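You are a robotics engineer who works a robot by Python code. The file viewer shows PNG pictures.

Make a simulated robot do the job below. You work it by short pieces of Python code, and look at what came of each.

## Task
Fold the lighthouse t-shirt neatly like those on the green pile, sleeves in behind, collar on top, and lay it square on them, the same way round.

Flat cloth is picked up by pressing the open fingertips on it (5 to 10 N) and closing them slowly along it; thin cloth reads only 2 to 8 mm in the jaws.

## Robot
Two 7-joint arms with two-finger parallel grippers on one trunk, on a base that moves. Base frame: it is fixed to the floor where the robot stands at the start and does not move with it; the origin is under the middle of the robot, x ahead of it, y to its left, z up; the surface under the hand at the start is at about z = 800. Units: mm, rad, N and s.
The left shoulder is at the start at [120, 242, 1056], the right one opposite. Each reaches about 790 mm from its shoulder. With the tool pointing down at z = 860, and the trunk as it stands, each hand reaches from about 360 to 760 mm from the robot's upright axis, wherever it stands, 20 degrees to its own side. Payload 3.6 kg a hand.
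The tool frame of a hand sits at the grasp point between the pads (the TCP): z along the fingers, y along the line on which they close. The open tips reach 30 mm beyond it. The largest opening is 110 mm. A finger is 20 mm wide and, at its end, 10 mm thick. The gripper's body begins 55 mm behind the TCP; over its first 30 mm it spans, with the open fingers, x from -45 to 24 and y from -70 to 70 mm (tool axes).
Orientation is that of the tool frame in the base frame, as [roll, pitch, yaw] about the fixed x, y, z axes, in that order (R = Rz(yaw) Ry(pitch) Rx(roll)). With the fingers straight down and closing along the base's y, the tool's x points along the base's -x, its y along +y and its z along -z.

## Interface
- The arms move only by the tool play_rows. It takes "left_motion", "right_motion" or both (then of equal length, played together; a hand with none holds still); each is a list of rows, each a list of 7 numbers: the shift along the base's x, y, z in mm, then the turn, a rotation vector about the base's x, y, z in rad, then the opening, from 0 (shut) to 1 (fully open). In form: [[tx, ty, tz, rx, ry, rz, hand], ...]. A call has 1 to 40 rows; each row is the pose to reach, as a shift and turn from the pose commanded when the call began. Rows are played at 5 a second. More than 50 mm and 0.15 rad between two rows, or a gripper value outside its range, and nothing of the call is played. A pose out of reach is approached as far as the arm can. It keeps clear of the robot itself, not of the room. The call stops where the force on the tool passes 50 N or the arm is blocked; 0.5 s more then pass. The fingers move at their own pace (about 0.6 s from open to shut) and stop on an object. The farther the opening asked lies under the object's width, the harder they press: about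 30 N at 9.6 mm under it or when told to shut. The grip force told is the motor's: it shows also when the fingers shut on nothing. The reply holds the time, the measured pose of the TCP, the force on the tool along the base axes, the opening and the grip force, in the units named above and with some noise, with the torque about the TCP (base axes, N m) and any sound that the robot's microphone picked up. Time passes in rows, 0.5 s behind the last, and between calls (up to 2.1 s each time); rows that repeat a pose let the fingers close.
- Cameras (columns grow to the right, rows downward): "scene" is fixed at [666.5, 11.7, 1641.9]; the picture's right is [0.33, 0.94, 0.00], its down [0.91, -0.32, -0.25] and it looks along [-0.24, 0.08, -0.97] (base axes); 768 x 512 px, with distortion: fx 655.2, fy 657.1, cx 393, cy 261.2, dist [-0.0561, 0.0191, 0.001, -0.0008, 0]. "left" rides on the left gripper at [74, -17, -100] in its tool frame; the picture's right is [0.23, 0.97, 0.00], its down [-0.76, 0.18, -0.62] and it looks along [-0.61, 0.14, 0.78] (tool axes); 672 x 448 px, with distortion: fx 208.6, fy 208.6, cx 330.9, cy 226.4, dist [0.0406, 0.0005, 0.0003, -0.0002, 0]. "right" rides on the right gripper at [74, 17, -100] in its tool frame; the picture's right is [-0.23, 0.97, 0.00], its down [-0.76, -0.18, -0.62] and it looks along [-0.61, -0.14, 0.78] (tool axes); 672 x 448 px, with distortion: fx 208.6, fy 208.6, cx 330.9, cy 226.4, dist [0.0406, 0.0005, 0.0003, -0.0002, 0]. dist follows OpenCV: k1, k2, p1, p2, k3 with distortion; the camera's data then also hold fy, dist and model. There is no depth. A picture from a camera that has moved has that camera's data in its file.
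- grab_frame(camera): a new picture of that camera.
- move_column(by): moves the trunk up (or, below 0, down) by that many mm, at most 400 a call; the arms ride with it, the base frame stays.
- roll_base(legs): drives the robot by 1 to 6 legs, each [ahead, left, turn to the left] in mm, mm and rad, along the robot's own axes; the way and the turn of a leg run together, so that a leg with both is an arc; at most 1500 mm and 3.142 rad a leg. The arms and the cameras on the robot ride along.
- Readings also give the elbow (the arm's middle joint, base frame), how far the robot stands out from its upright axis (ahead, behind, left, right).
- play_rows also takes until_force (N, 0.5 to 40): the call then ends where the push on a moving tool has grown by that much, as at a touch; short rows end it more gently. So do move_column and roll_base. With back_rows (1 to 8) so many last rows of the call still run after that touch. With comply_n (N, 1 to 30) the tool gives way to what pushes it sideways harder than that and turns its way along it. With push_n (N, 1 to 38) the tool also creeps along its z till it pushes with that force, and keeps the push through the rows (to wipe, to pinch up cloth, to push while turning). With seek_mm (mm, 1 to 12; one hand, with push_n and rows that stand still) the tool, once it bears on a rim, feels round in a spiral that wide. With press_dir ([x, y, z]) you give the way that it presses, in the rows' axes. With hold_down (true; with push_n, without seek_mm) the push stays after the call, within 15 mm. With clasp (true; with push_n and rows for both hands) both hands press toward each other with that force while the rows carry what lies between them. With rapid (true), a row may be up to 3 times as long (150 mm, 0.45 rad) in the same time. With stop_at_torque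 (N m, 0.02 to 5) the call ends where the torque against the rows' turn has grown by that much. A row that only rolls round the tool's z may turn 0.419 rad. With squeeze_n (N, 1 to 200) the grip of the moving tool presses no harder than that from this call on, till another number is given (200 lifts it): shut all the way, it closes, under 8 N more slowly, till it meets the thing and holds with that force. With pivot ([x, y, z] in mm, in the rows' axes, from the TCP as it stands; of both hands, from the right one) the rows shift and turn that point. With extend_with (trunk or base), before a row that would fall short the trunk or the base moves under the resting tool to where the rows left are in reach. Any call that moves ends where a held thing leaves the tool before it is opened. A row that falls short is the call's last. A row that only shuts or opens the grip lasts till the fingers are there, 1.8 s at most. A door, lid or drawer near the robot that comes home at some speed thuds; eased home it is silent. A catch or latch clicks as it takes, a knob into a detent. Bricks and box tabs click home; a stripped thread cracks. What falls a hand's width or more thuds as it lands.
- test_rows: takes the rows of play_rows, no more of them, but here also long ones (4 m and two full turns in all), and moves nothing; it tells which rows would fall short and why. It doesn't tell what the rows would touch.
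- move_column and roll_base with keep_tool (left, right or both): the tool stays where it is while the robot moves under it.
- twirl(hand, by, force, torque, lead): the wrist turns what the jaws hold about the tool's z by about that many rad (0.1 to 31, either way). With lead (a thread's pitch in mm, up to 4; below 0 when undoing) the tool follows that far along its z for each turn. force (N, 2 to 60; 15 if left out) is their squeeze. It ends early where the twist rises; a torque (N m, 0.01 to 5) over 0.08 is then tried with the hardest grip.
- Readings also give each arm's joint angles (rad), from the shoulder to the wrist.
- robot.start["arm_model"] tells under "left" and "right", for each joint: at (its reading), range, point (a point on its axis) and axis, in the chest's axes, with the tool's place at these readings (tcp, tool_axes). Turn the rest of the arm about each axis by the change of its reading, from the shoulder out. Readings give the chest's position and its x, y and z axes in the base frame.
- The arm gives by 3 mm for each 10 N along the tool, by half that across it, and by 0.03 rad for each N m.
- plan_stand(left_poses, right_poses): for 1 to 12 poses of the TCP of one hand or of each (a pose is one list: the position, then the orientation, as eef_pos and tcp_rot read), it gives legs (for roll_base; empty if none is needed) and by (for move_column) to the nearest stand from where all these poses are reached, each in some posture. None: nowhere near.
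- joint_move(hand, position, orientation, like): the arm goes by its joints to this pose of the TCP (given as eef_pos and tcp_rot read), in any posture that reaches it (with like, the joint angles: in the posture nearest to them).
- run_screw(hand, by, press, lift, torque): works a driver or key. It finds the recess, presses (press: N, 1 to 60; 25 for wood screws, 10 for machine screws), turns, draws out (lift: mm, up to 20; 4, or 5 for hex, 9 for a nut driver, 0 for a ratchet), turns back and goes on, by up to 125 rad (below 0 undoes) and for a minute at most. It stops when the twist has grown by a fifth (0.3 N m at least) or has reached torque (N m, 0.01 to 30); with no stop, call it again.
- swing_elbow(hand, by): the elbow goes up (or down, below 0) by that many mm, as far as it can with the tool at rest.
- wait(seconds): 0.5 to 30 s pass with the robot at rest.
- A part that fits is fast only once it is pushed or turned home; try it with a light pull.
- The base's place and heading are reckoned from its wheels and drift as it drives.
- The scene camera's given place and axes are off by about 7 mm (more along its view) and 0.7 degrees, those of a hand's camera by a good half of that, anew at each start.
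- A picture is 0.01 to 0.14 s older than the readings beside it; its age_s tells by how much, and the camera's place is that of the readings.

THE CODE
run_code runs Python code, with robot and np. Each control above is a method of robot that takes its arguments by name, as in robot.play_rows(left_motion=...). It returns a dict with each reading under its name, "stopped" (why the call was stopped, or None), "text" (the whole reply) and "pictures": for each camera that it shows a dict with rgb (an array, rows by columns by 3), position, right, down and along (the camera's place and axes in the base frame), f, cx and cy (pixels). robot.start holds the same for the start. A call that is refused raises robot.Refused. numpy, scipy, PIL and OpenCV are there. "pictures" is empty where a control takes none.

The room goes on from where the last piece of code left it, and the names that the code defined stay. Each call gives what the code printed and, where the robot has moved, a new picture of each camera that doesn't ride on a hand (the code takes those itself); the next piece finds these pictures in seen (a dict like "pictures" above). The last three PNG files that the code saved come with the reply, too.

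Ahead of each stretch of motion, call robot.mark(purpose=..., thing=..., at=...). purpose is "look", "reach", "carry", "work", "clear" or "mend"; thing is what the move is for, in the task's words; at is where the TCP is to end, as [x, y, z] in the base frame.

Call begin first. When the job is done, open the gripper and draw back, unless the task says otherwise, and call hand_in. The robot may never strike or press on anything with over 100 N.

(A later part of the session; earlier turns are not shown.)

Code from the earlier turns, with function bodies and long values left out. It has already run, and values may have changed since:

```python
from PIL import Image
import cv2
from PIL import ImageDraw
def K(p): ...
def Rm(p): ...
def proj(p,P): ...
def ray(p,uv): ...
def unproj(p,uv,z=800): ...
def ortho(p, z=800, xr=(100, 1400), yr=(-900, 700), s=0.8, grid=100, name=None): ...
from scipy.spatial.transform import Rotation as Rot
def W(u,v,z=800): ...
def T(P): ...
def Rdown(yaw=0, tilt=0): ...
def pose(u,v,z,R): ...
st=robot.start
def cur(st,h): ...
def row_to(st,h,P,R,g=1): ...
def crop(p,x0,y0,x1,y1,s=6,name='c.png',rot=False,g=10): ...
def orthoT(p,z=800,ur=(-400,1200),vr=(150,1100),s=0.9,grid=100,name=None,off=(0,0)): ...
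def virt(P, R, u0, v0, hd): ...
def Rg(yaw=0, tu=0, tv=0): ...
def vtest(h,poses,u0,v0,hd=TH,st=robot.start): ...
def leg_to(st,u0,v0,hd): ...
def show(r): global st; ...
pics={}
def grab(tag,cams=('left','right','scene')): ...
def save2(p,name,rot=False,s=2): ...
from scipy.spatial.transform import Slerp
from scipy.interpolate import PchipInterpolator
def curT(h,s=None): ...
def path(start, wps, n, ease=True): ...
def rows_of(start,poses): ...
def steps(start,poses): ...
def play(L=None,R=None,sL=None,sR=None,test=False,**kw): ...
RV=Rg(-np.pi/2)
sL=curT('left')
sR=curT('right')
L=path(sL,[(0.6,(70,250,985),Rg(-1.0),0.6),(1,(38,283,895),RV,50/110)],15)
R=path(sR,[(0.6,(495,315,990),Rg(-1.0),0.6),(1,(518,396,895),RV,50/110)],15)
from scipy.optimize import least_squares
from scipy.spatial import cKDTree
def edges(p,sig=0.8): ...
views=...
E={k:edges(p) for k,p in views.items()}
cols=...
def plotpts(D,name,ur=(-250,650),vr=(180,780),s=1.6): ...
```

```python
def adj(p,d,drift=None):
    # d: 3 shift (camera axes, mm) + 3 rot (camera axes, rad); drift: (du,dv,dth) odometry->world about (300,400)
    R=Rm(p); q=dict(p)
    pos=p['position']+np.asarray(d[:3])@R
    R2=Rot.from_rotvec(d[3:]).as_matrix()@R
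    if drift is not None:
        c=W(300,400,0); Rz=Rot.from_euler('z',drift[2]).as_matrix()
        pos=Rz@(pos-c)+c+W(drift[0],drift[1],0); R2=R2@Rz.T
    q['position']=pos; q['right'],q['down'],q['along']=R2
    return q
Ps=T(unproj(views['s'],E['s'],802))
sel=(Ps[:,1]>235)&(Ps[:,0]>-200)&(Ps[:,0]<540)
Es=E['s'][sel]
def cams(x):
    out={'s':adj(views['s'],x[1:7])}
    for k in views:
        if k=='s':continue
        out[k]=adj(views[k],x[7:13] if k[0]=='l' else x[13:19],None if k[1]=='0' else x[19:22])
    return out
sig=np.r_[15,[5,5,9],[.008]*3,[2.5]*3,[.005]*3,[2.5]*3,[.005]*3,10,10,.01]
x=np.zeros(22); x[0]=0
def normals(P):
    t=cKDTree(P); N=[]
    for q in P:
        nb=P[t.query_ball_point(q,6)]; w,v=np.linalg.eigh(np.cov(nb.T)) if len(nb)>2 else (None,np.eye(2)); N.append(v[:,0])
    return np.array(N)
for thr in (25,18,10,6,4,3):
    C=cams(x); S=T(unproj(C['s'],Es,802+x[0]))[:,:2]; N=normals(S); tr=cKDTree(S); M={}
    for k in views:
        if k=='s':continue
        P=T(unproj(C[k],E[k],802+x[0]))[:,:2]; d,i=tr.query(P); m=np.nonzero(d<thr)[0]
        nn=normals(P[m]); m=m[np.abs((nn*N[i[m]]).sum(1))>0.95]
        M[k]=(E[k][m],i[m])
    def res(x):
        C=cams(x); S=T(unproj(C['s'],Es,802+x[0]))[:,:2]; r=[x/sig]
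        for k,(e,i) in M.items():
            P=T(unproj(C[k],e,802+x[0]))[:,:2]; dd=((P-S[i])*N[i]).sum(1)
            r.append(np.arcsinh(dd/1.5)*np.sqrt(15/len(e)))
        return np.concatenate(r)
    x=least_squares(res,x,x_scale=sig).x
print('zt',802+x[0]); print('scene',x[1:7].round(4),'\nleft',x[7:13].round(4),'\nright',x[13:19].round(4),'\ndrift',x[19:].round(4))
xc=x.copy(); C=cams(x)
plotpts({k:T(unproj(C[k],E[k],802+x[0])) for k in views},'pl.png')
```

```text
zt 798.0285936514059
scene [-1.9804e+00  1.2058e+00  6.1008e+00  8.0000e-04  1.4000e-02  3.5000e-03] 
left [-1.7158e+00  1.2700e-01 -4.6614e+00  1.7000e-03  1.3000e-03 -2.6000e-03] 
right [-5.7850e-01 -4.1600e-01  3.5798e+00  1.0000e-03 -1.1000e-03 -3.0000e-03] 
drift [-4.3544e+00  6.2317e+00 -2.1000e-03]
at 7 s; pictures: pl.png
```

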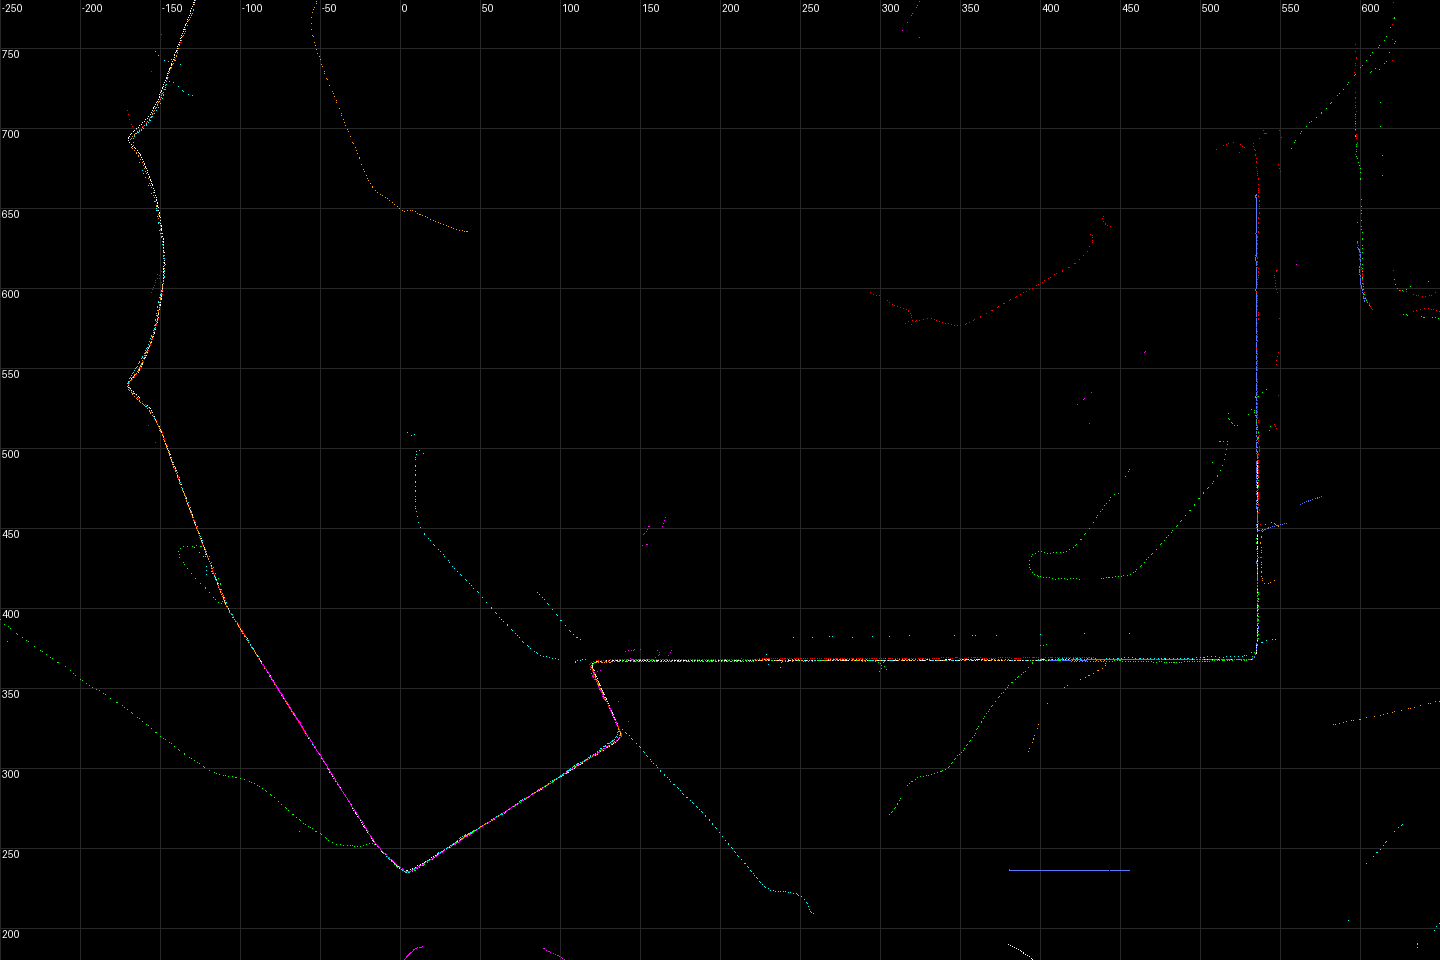

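```python
def tri(obs):
    A=np.zeros((3,3)); b=np.zeros(3)
    for p,uv in obs:
        d=ray(p,uv)[0]; d/=np.linalg.norm(d); Mx=np.eye(3)-np.outer(d,d); A+=Mx; b+=Mx@p['position']
    P=np.linalg.solve(A,b); return T(P).round(1),[np.round(proj(p,P[None])[0]-uv,1).tolist() for p,uv in obs]
def rot2(x,y): return (671.5-(x+.5)/2,447.5-(y+.5)/2)   # pixel in the turned 2x picture -> raw pixel
print('corner',tri([(C['l0'],(19,251)),(C['l1'],(92,277)),(C['r2'],rot2(230,448))]))
print('stripe2',tri([(C['l0'],(27,298.5)),(C['l1'],(49.5,305.5)),(C['r2'],rot2(30,303))]))
print('stripe1',tri([(C['l0'],(44,297)),(C['l1'],(70,306.5))]))
print('lamp',tri([(C['l0'],(4,302)),(C['l1'],(20.5,305)),(C['r2'],rot2(78,256))]))
ims=[orthoT(C[k],z=842,ur=(540,1000),vr=(520,920),s=1.1,grid=50) for k in ('l0','l1','r2')]
Image.fromarray(np.hstack([np.array(i) for i in ims])).save('pile.png')
print('leg behind',T(unproj(C['r2'],rot2(1138,485),0)).round(), 'dark cabinet',T(unproj(C['r2'],rot2(1187,176),0)).round())
print('logo',tri([(C['s'],(46,107)),(C['l2'],rot2(1192,347))]))
# front profile of robot in its mid plane u=342
for nm,uv in {'skirt lip':(1027,470),'skirt':(975,478),'base':(915,490),'belly low':(1131,370),'belly':(1160,285),'belly2':(1250,140),'belly3':(1344,25)}.items():
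    d=T(ray(C['l2'],rot2(*uv)))[0]; o=T(C['l2']['position']); q=o+d*(342-o[0])/d[0]; print(nm,(q-[0,-240,0]).round())
```

```text
corner (array([602.2, 582. , 841. ]), [[0.2, -0.1], [0.6, 0.2], [-1.1, 1.1]])
stripe2 (array([737.9, 719.7, 841.9]), [[0.0, -0.0], [0.3, 0.0], [-0.7, 0.2]])
stripe1 (array([701.7, 722.2, 840.3]), [[0.3, -0.3], [-0.3, 0.2]])
lamp (array([786.4, 719.3, 845. ]), [[0.2, 0.1], [1.2, 0.0], [-1.6, 1.0]])
leg behind [[ 783. -922.   -0.]] dark cabinet [[ 2357. -2821.     0.]]
logo (array([337.7, -79.3, 761.9]), [[0.0, 0.0], [-0.1, 0.0]])
skirt lip [342. 169. 575.]
skirt [342. 210. 544.]
base [342. 261. 496.]
belly low [342. 178. 730.]
belly [342. 217. 809.]
belly2 [342. 244. 899.]
belly3 [342. 250. 945.]
at 7 s; pictures: pile.png
```

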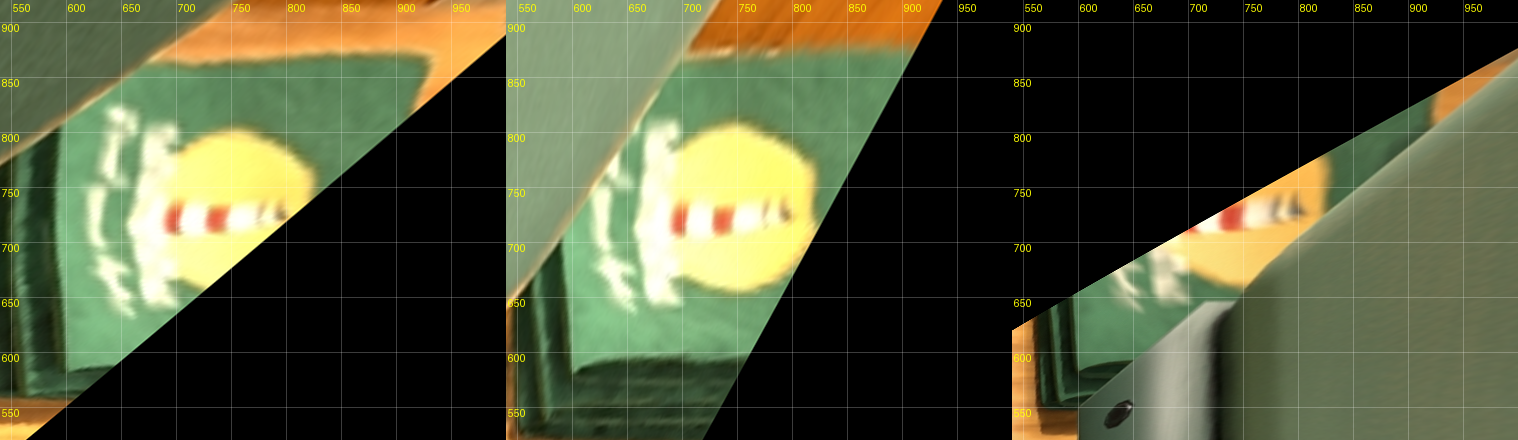

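```python
drift=xc[19:22].copy()
def w2o(p):
    p=np.array(p,float); c=np.array([300,400.]); a=-drift[2]
    q=p[:2]-drift[:2]-c
    return np.r_[np.array([[np.cos(a),-np.sin(a)],[np.sin(a),np.cos(a)]])@q+c,p[2]]
def o2w(p):
    p=np.array(p,float); c=np.array([300,400.]); a=drift[2]
    return np.r_[np.array([[np.cos(a),-np.sin(a)],[np.sin(a),np.cos(a)]])@(p[:2]-c)+c+drift[:2],p[2]]
def cam(tag,c):
    p=pics[tag,c]
    if c=='scene': return adj(p,xc[1:7])
    return adj(p,xc[7:13] if c=='left' else xc[13:19],drift)
gL=w2o((20,284,838)); gR=w2o((518,403,838)); g0=48/110
sL=curT('left'); sR=curT('right')
L=path(sL,[(0.7,gL+[0,0,12],RV,g0),(1,gL,RV,g0)],5)
R=path(sR,[(0.7,gR+[0,0,12],RV,g0),(1,gR,RV,g0)],5)
r=play(L,R)
sL=(gL,RV,g0); sR=(gR,RV,g0)
L=[(gL-[0,0,4*i],RV,g0) for i in range(1,6)]; R=[(gR-[0,0,4*i],RV,g0) for i in range(1,6)]
r=play(L,R,sL,sR,until_force=3)
grab('t1')
save2(pics['t1','left'],'l.png',True);save2(pics['t1','right'],'r.png',True)
```

```text
L steps (np.float64(17.2), 0.001)
R steps (np.float64(15.6), 0.002)
test: every row is in reach
t 8.8 stopped None base uv [ 346.3 -246.3] hd -0.0 chest [ 344. -146. 1063.]
left [ 22.7 278.6 838.5] F [ 0.1  0.3 -1.2] w 48.1 gf 0.0 q [1.381, 1.004, -1.038, 1.822, 2.122, -2.176, -0.075]
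right [524.6 397.3 839.1] F [-0.3 -0.4 -0.5] w 48.5 gf 0.0 q [1.866, 0.456, -1.684, 1.21, -2.079, 1.772, -1.37]
["left joints allow a turn about the tool's z of: [3.316, -3.142]", "right joints allow a turn about the tool's z of: [4.712, -1.571]"]
L steps (np.float64(4.0), 0.0)
R steps (np.float64(4.0), 0.0)
test: every row is in reach
t 10.0 stopped stopped in row 3 (left hand): the force on the tool changed by as much as was asked; the commanded pose now lies on the row's line, as far along as the tool got base uv [ 346.3 -246.3] hd -0.0 chest [ 344. -146. 1062.]
left [ 23.3 279.7 833.4] F [-0.3  0.1  1.6] w 48.1 gf 0.1 q [1.367, 1.004, -1.035, 1.819, 2.103, -2.162, -0.089]
right [523.9 396.8 834. ] F [-0.4  0.1 -0.4] w 48.5 gf 0.0 q [1.843, 0.454, -1.66, 1.208, -2.107, 1.78, -1.374]
["left joints allow a turn about the tool's z of: [3.316, -3.142]", "right joints allow a turn about the tool's z of: [4.712, -1.571]", "stopped in row 3 (left hand): the force on the tool changed by as much as was asked; the commanded pose now lies on the row's line, as far along as the tool got"]
at 10 s; pictures: scene, l.png, r.png
```

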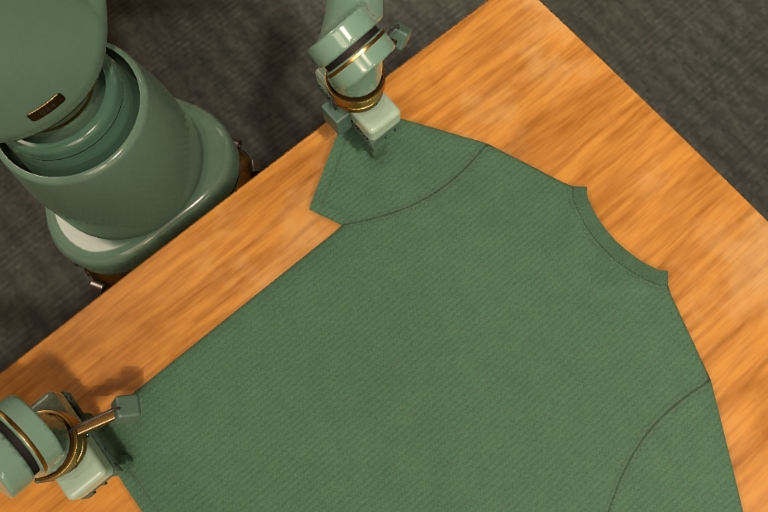

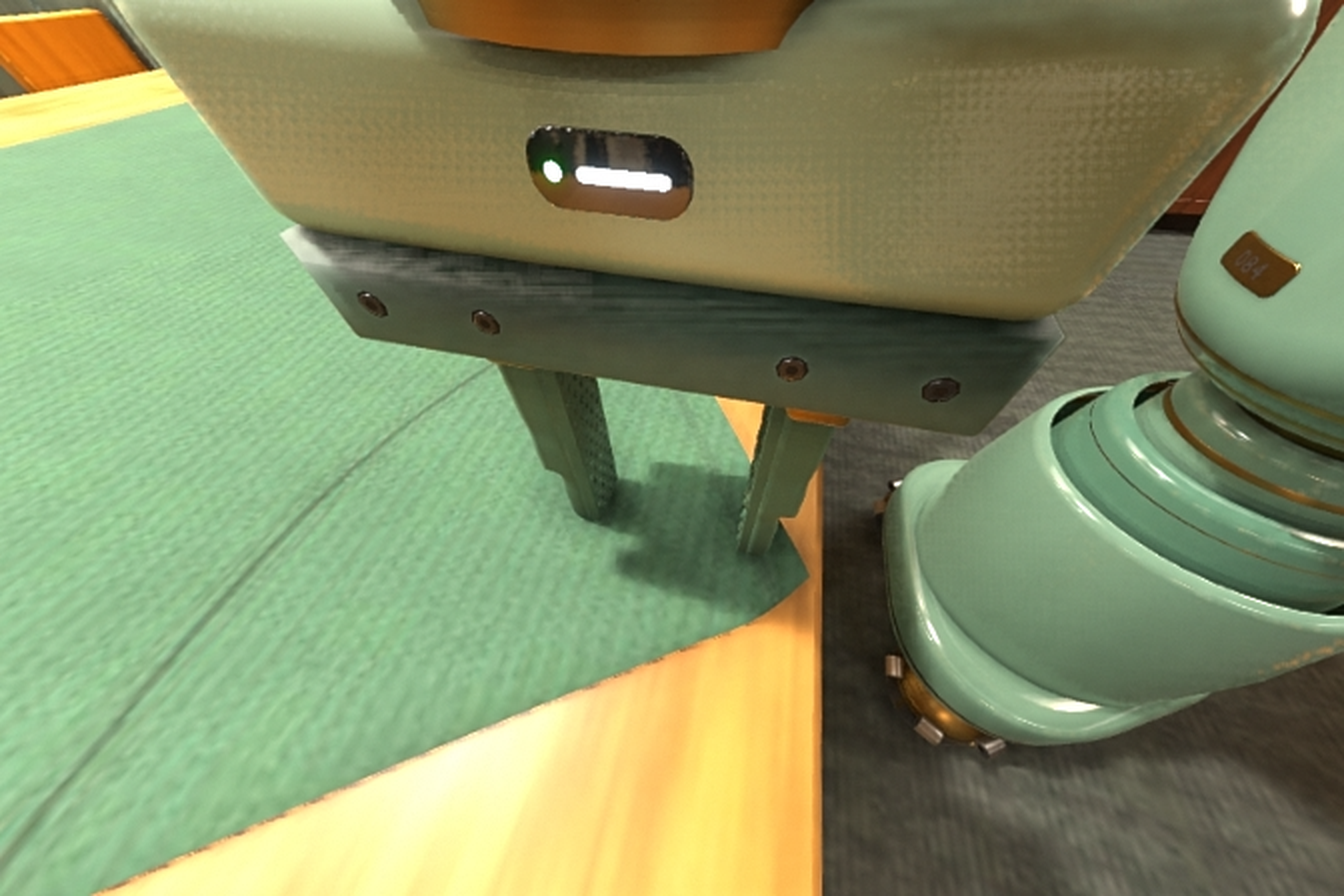

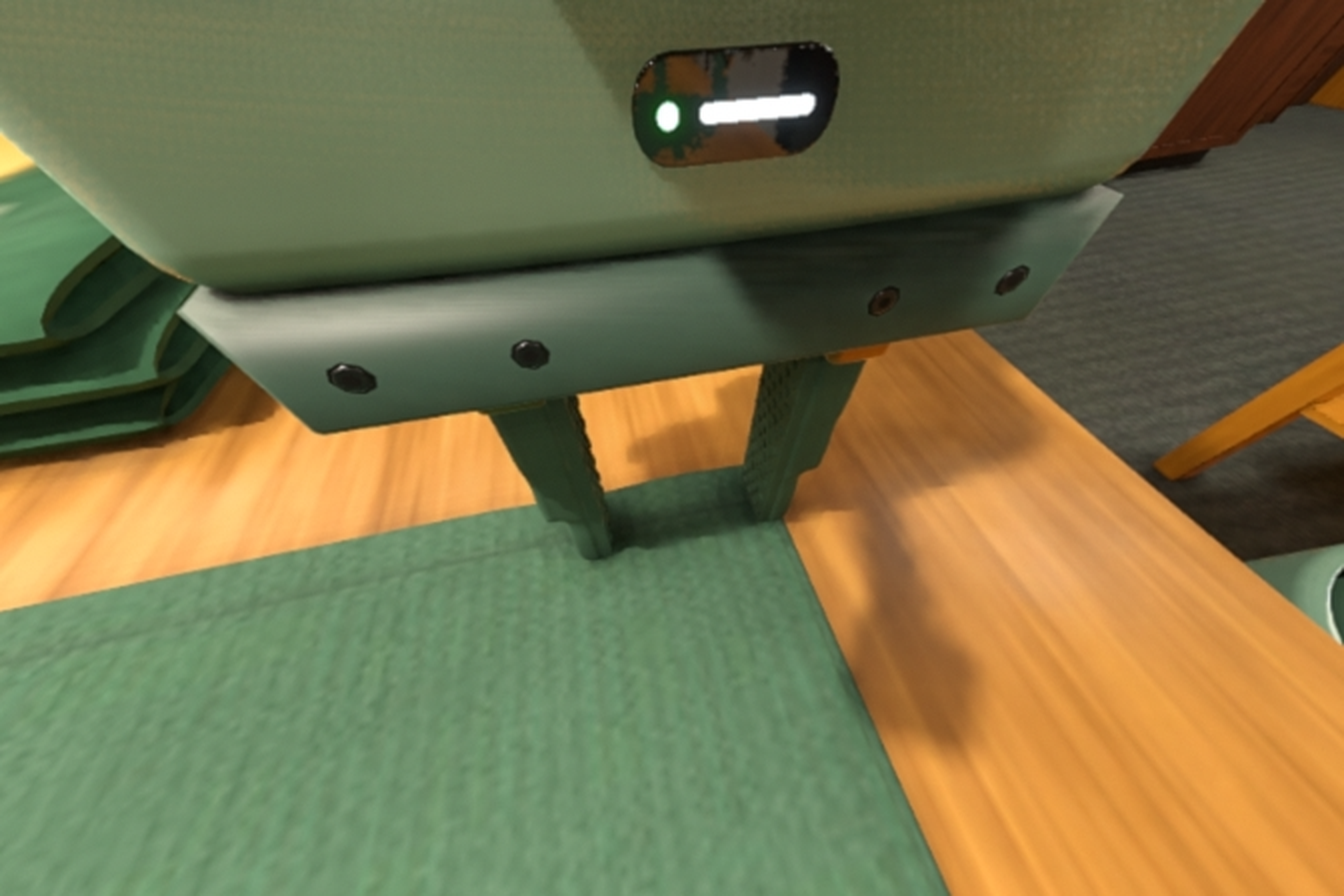

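```python
def pinch(g0,hands=('left','right'),push=7,still=4,n=8,shift=None):
    a={}
    for h in hands:
        sh=np.zeros(3) if shift is None else W(*shift[h])
        a[h+'_motion']=[[0,0,0,0,0,0,g0]]*still+[[*map(float,sh*i/n),0,0,0,float(g0*(1-i/n))] for i in range(1,n+1)]+[[*map(float,sh),0,0,0,0]]
    r=robot.play_rows(**a,push_n=push); show(r); return r
robot.mark(purpose='work',thing='lighthouse t-shirt, pinch near cuff and hem corner',at=W(23,280,832).tolist())
r=pinch(g0)
grab('g1')
save2(pics['g1','left'],'l.png',True);save2(pics['g1','right'],'r.png',True)
```

```text
t 18.9 stopped None base uv [ 346.3 -246.3] hd -0.0 chest [ 345. -146. 1062.]
left [ 23.7 279.6 832.9] F [-0.4 -0.8  7.2] w 3.2 gf 29.7 q [1.367, 1.0, -1.037, 1.815, 2.1, -2.159, -0.094]
right [522.9 396.9 832.6] F [-0.9  0.5  6.6] w 7.9 gf 4.5 q [1.84, 0.456, -1.662, 1.21, -2.108, 1.772, -1.367]
["left joints allow a turn about the tool's z of: [3.316, -3.142]", "right joints allow a turn about the tool's z of: [4.712, -1.571]"]
at 19 s; pictures: scene, l.png, r.png
```

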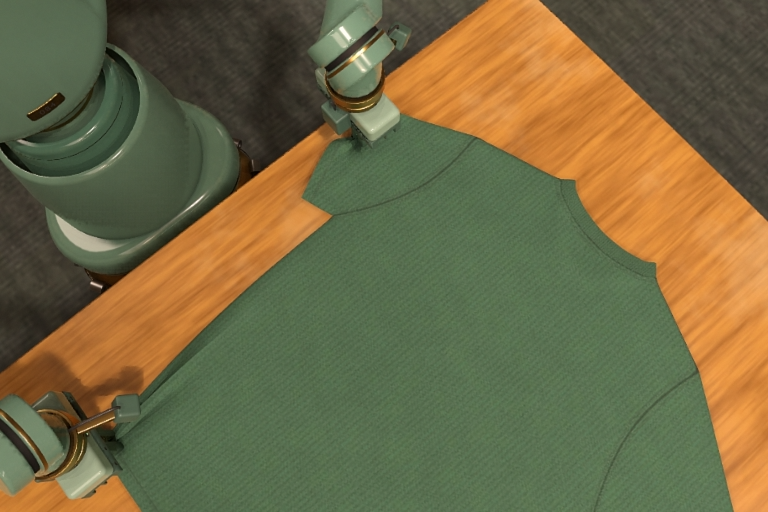

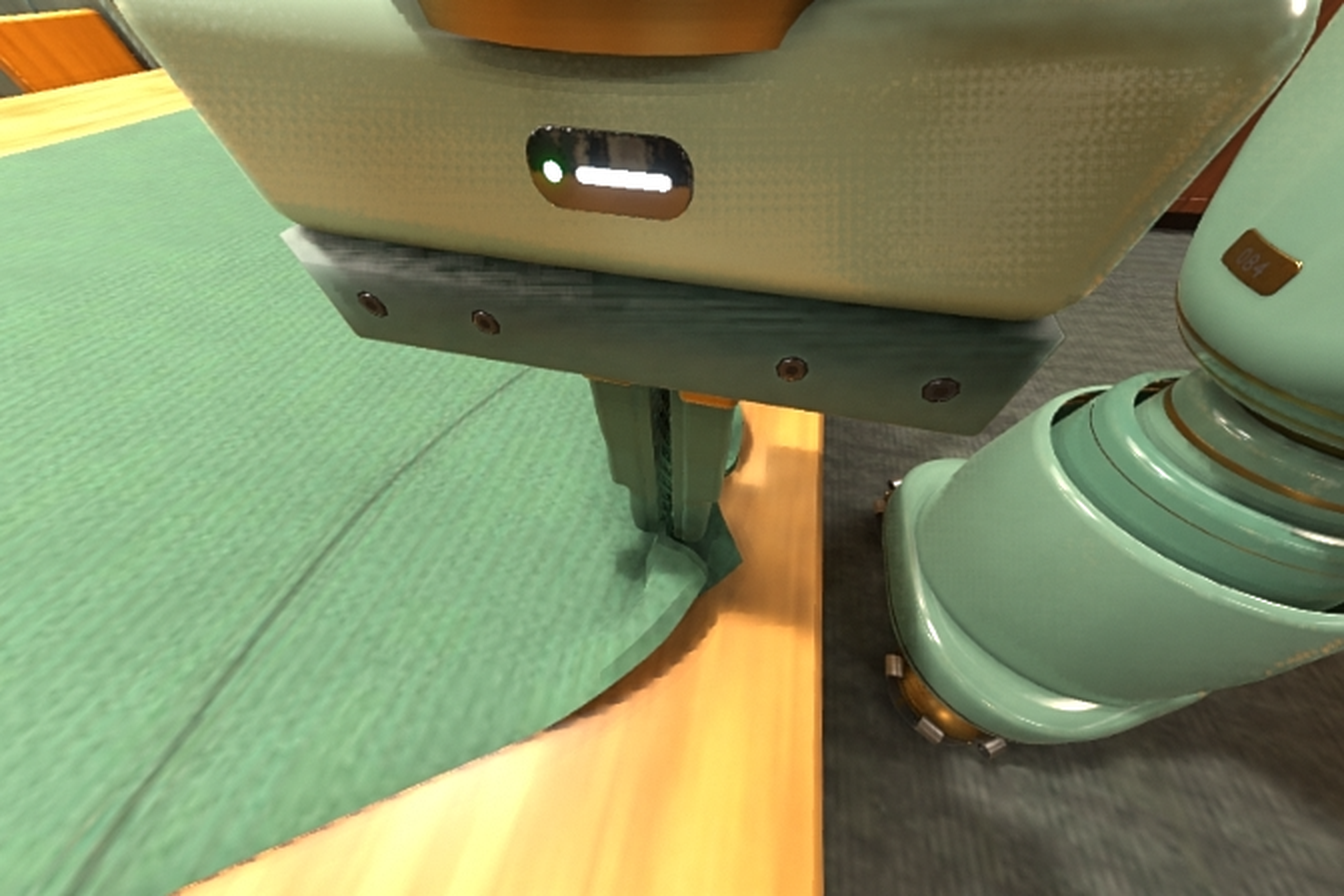

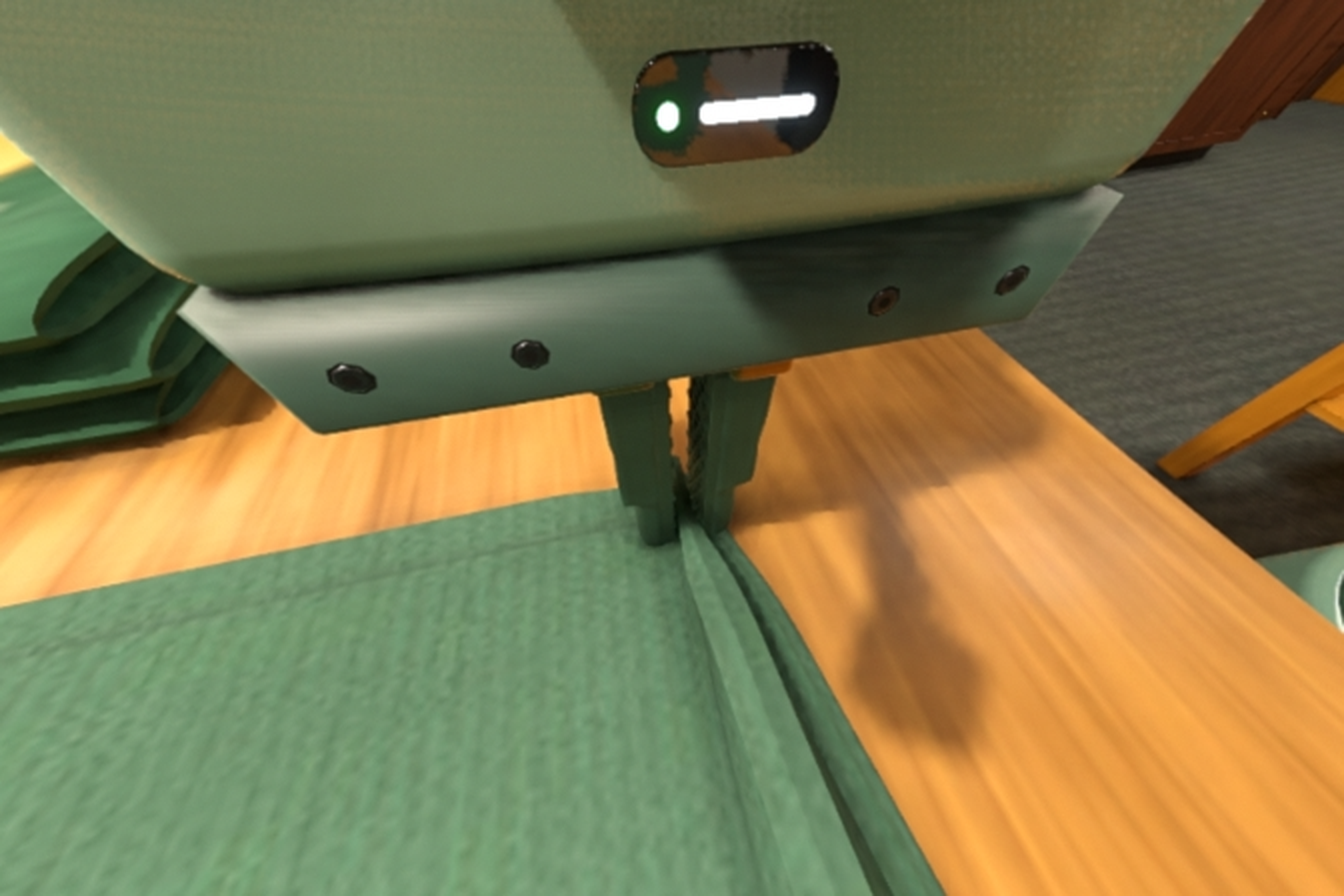

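```python
r=robot.grab_frame(camera='right'); print(r.keys()); print(r['text'])
if 'right_gripper_width' in r: show(r)
pics['g1b','right']=r['pictures']['right']
crop(pics['g1b','right'],270,120,390,270,6,'c1.png',rot=True,g=0)
crop(pics['g1','left'],280,110,400,260,6,'c2.png',rot=True,g=0)
orthoT(cam('g1','scene'),z=802,ur=(-300,700),vr=(150,1000),s=1.1,grid=50,name='top.png')
```

```text
dict_keys(['stopped', 'text', 'taken', 'pictures'])
taken
at 19 s; pictures: c1.png, c2.png, top.png
```

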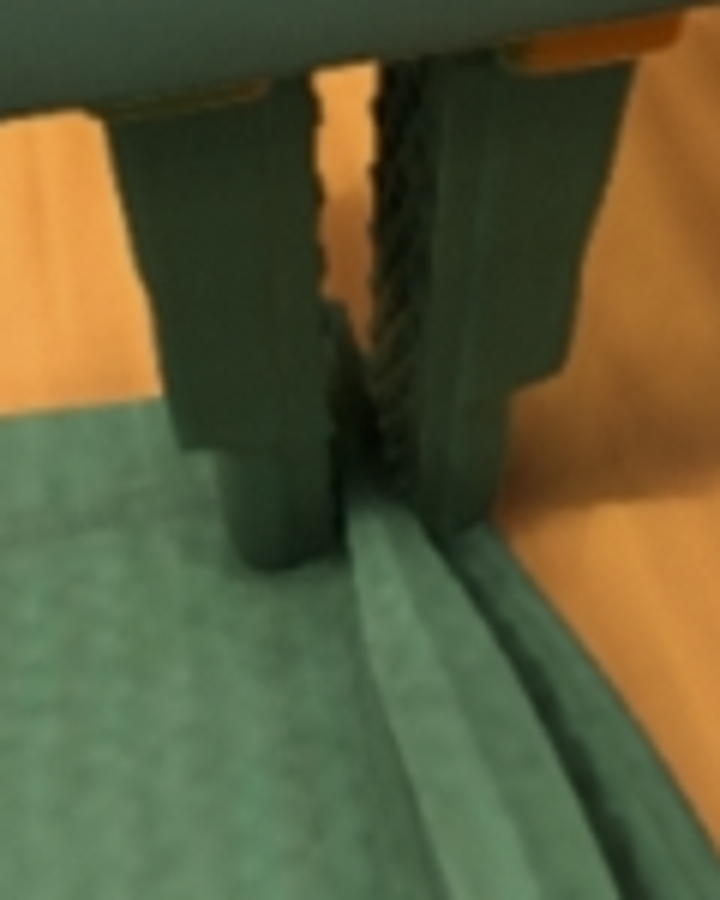

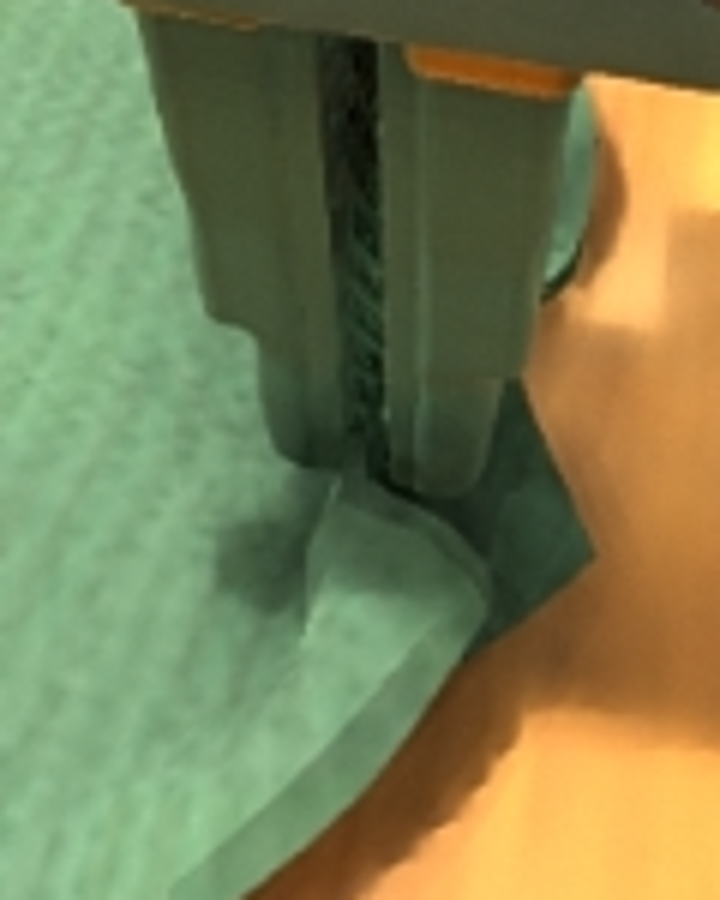

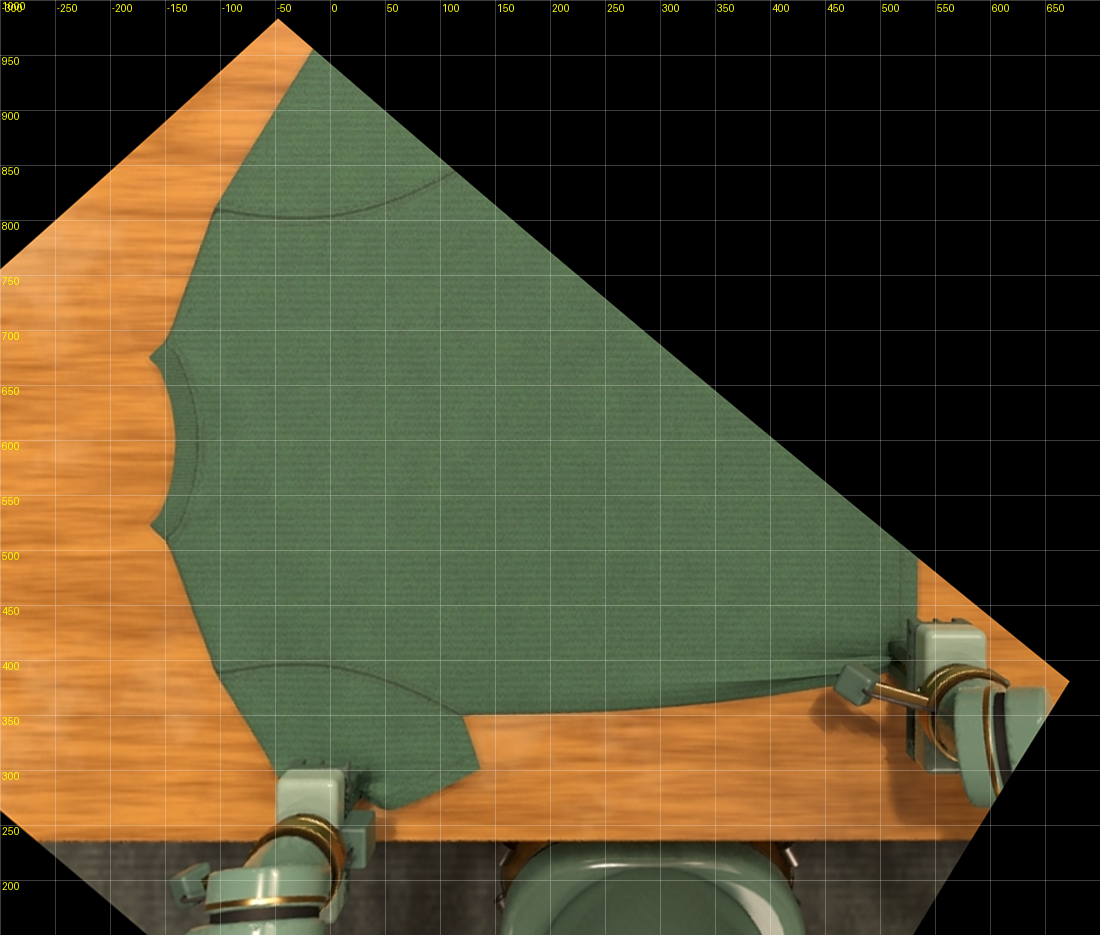

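```python
robot.mark(purpose='work',thing='lighthouse t-shirt, draw it nearer and fold the near side in',at=W(*w2o((20,97,890))).tolist())
sL=curT('left'); sR=curT('right')
sL=(sL[0]-[0,0,2],RV,0); sR=(sR[0]-[0,0,2],RV,0)
L=[(sL[0]+[0,dv,dz],RV,0) for dv,dz in [(0,2),(-3,7),(-12,12),(-26,17),(-40,21)]]
R=[(sR[0]+[0,dv,dz],RV,0) for dv,dz in [(0,2),(-3,6),(-12,9),(-26,12),(-40,14)]]
r=play(L,R,sL,sR)
grab('p1')
save2(pics['p1','left'],'l.png',True);save2(pics['p1','right'],'r.png',True)
```

```text
L steps (np.float64(14.9), 0.0)
R steps (np.float64(14.3), 0.0)
test: every row is in reach
t 20.4 stopped None base uv [ 346.3 -246.3] hd -0.0 chest [ 346. -145. 1061.]
left [ 23.8 239.2 848.8] F [ 0.3  0.4 -0.2] w 3.2 gf 29.9 q [1.384, 1.114, -1.051, 2.0, 2.173, -2.157, -0.002]
right [524.7 357.7 839.9] F [-0.8  0.9  0.3] w 3.2 gf 28.2 q [1.859, 0.56, -1.658, 1.456, -2.126, 1.794, -1.236]
["left joints allow a turn about the tool's z of: [3.316, -3.142]", "right joints allow a turn about the tool's z of: [4.538, -1.745]"]
at 20 s; pictures: scene, l.png, r.png
```

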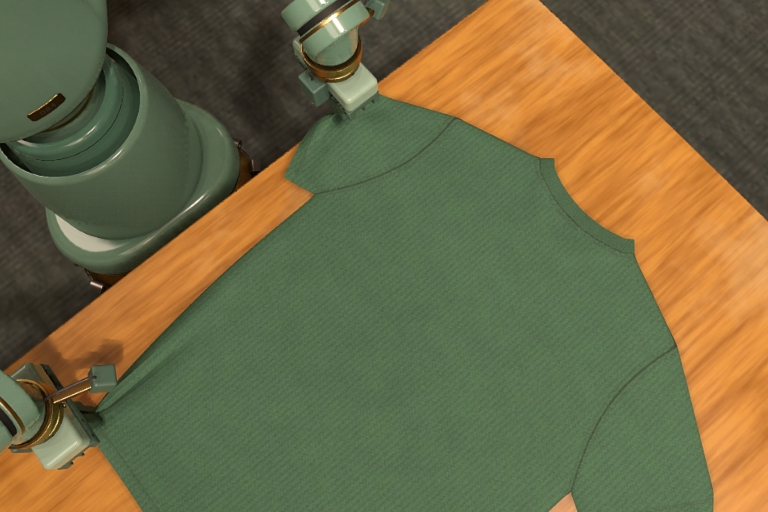

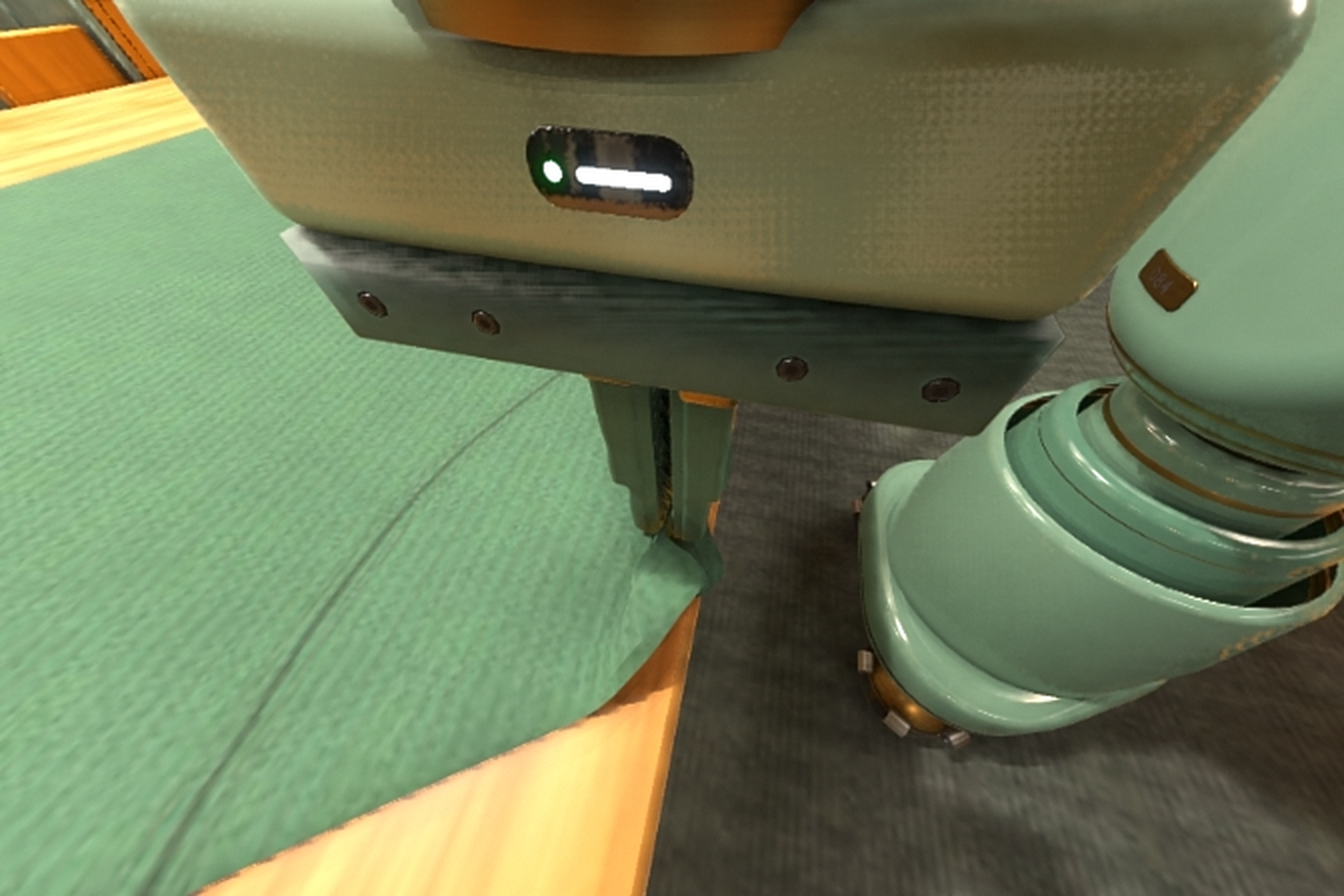

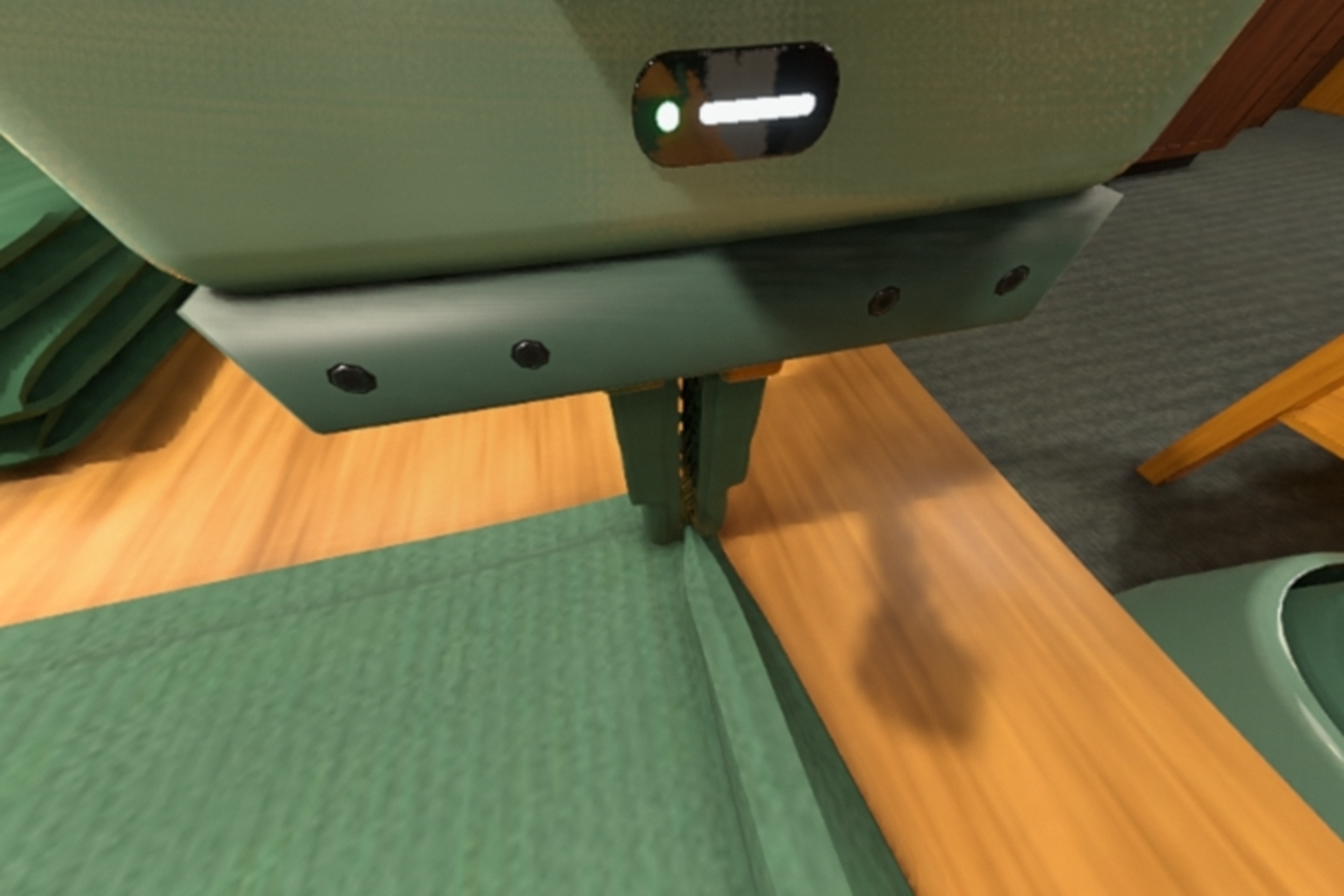

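```python
sL=curT('left'); sR=curT('right'); sL=(sL[0],RV,0); sR=(sR[0],RV,0)
L=path(sL,[(0.6,w2o((20,150,862)),RV,0),(1,w2o((20,97,885)),RV,0)],9)
R=path(sR,[(0.6,w2o((519,265,845)),RV,0),(1,w2o((519,209,853)),RV,0)],9)
r=play(L,R,sL,sR)
grab('p2')
save2(pics['p2','left'],'l.png',True);save2(pics['p2','right'],'r.png',True)
orthoT(cam('p2','scene'),z=802,ur=(-300,700),vr=(50,900),s=1.1,grid=50,name='top.png')
```

```text
L steps (np.float64(21.7), 0.0)
R steps (np.float64(22.1), 0.0)
test: left hand would fall short: row 8, 9 (row 8: joint 4 at its end (1 is at the shoulder); short by 4.0 mm and 0.0 rad; the last pose is in reach with the trunk moved by 50.0 mm; with extend_with the robot looks for a place from which the rows are in reach)
NOT PLAYED
at 20 s; pictures: scene, l.png, r.png, top.png
```

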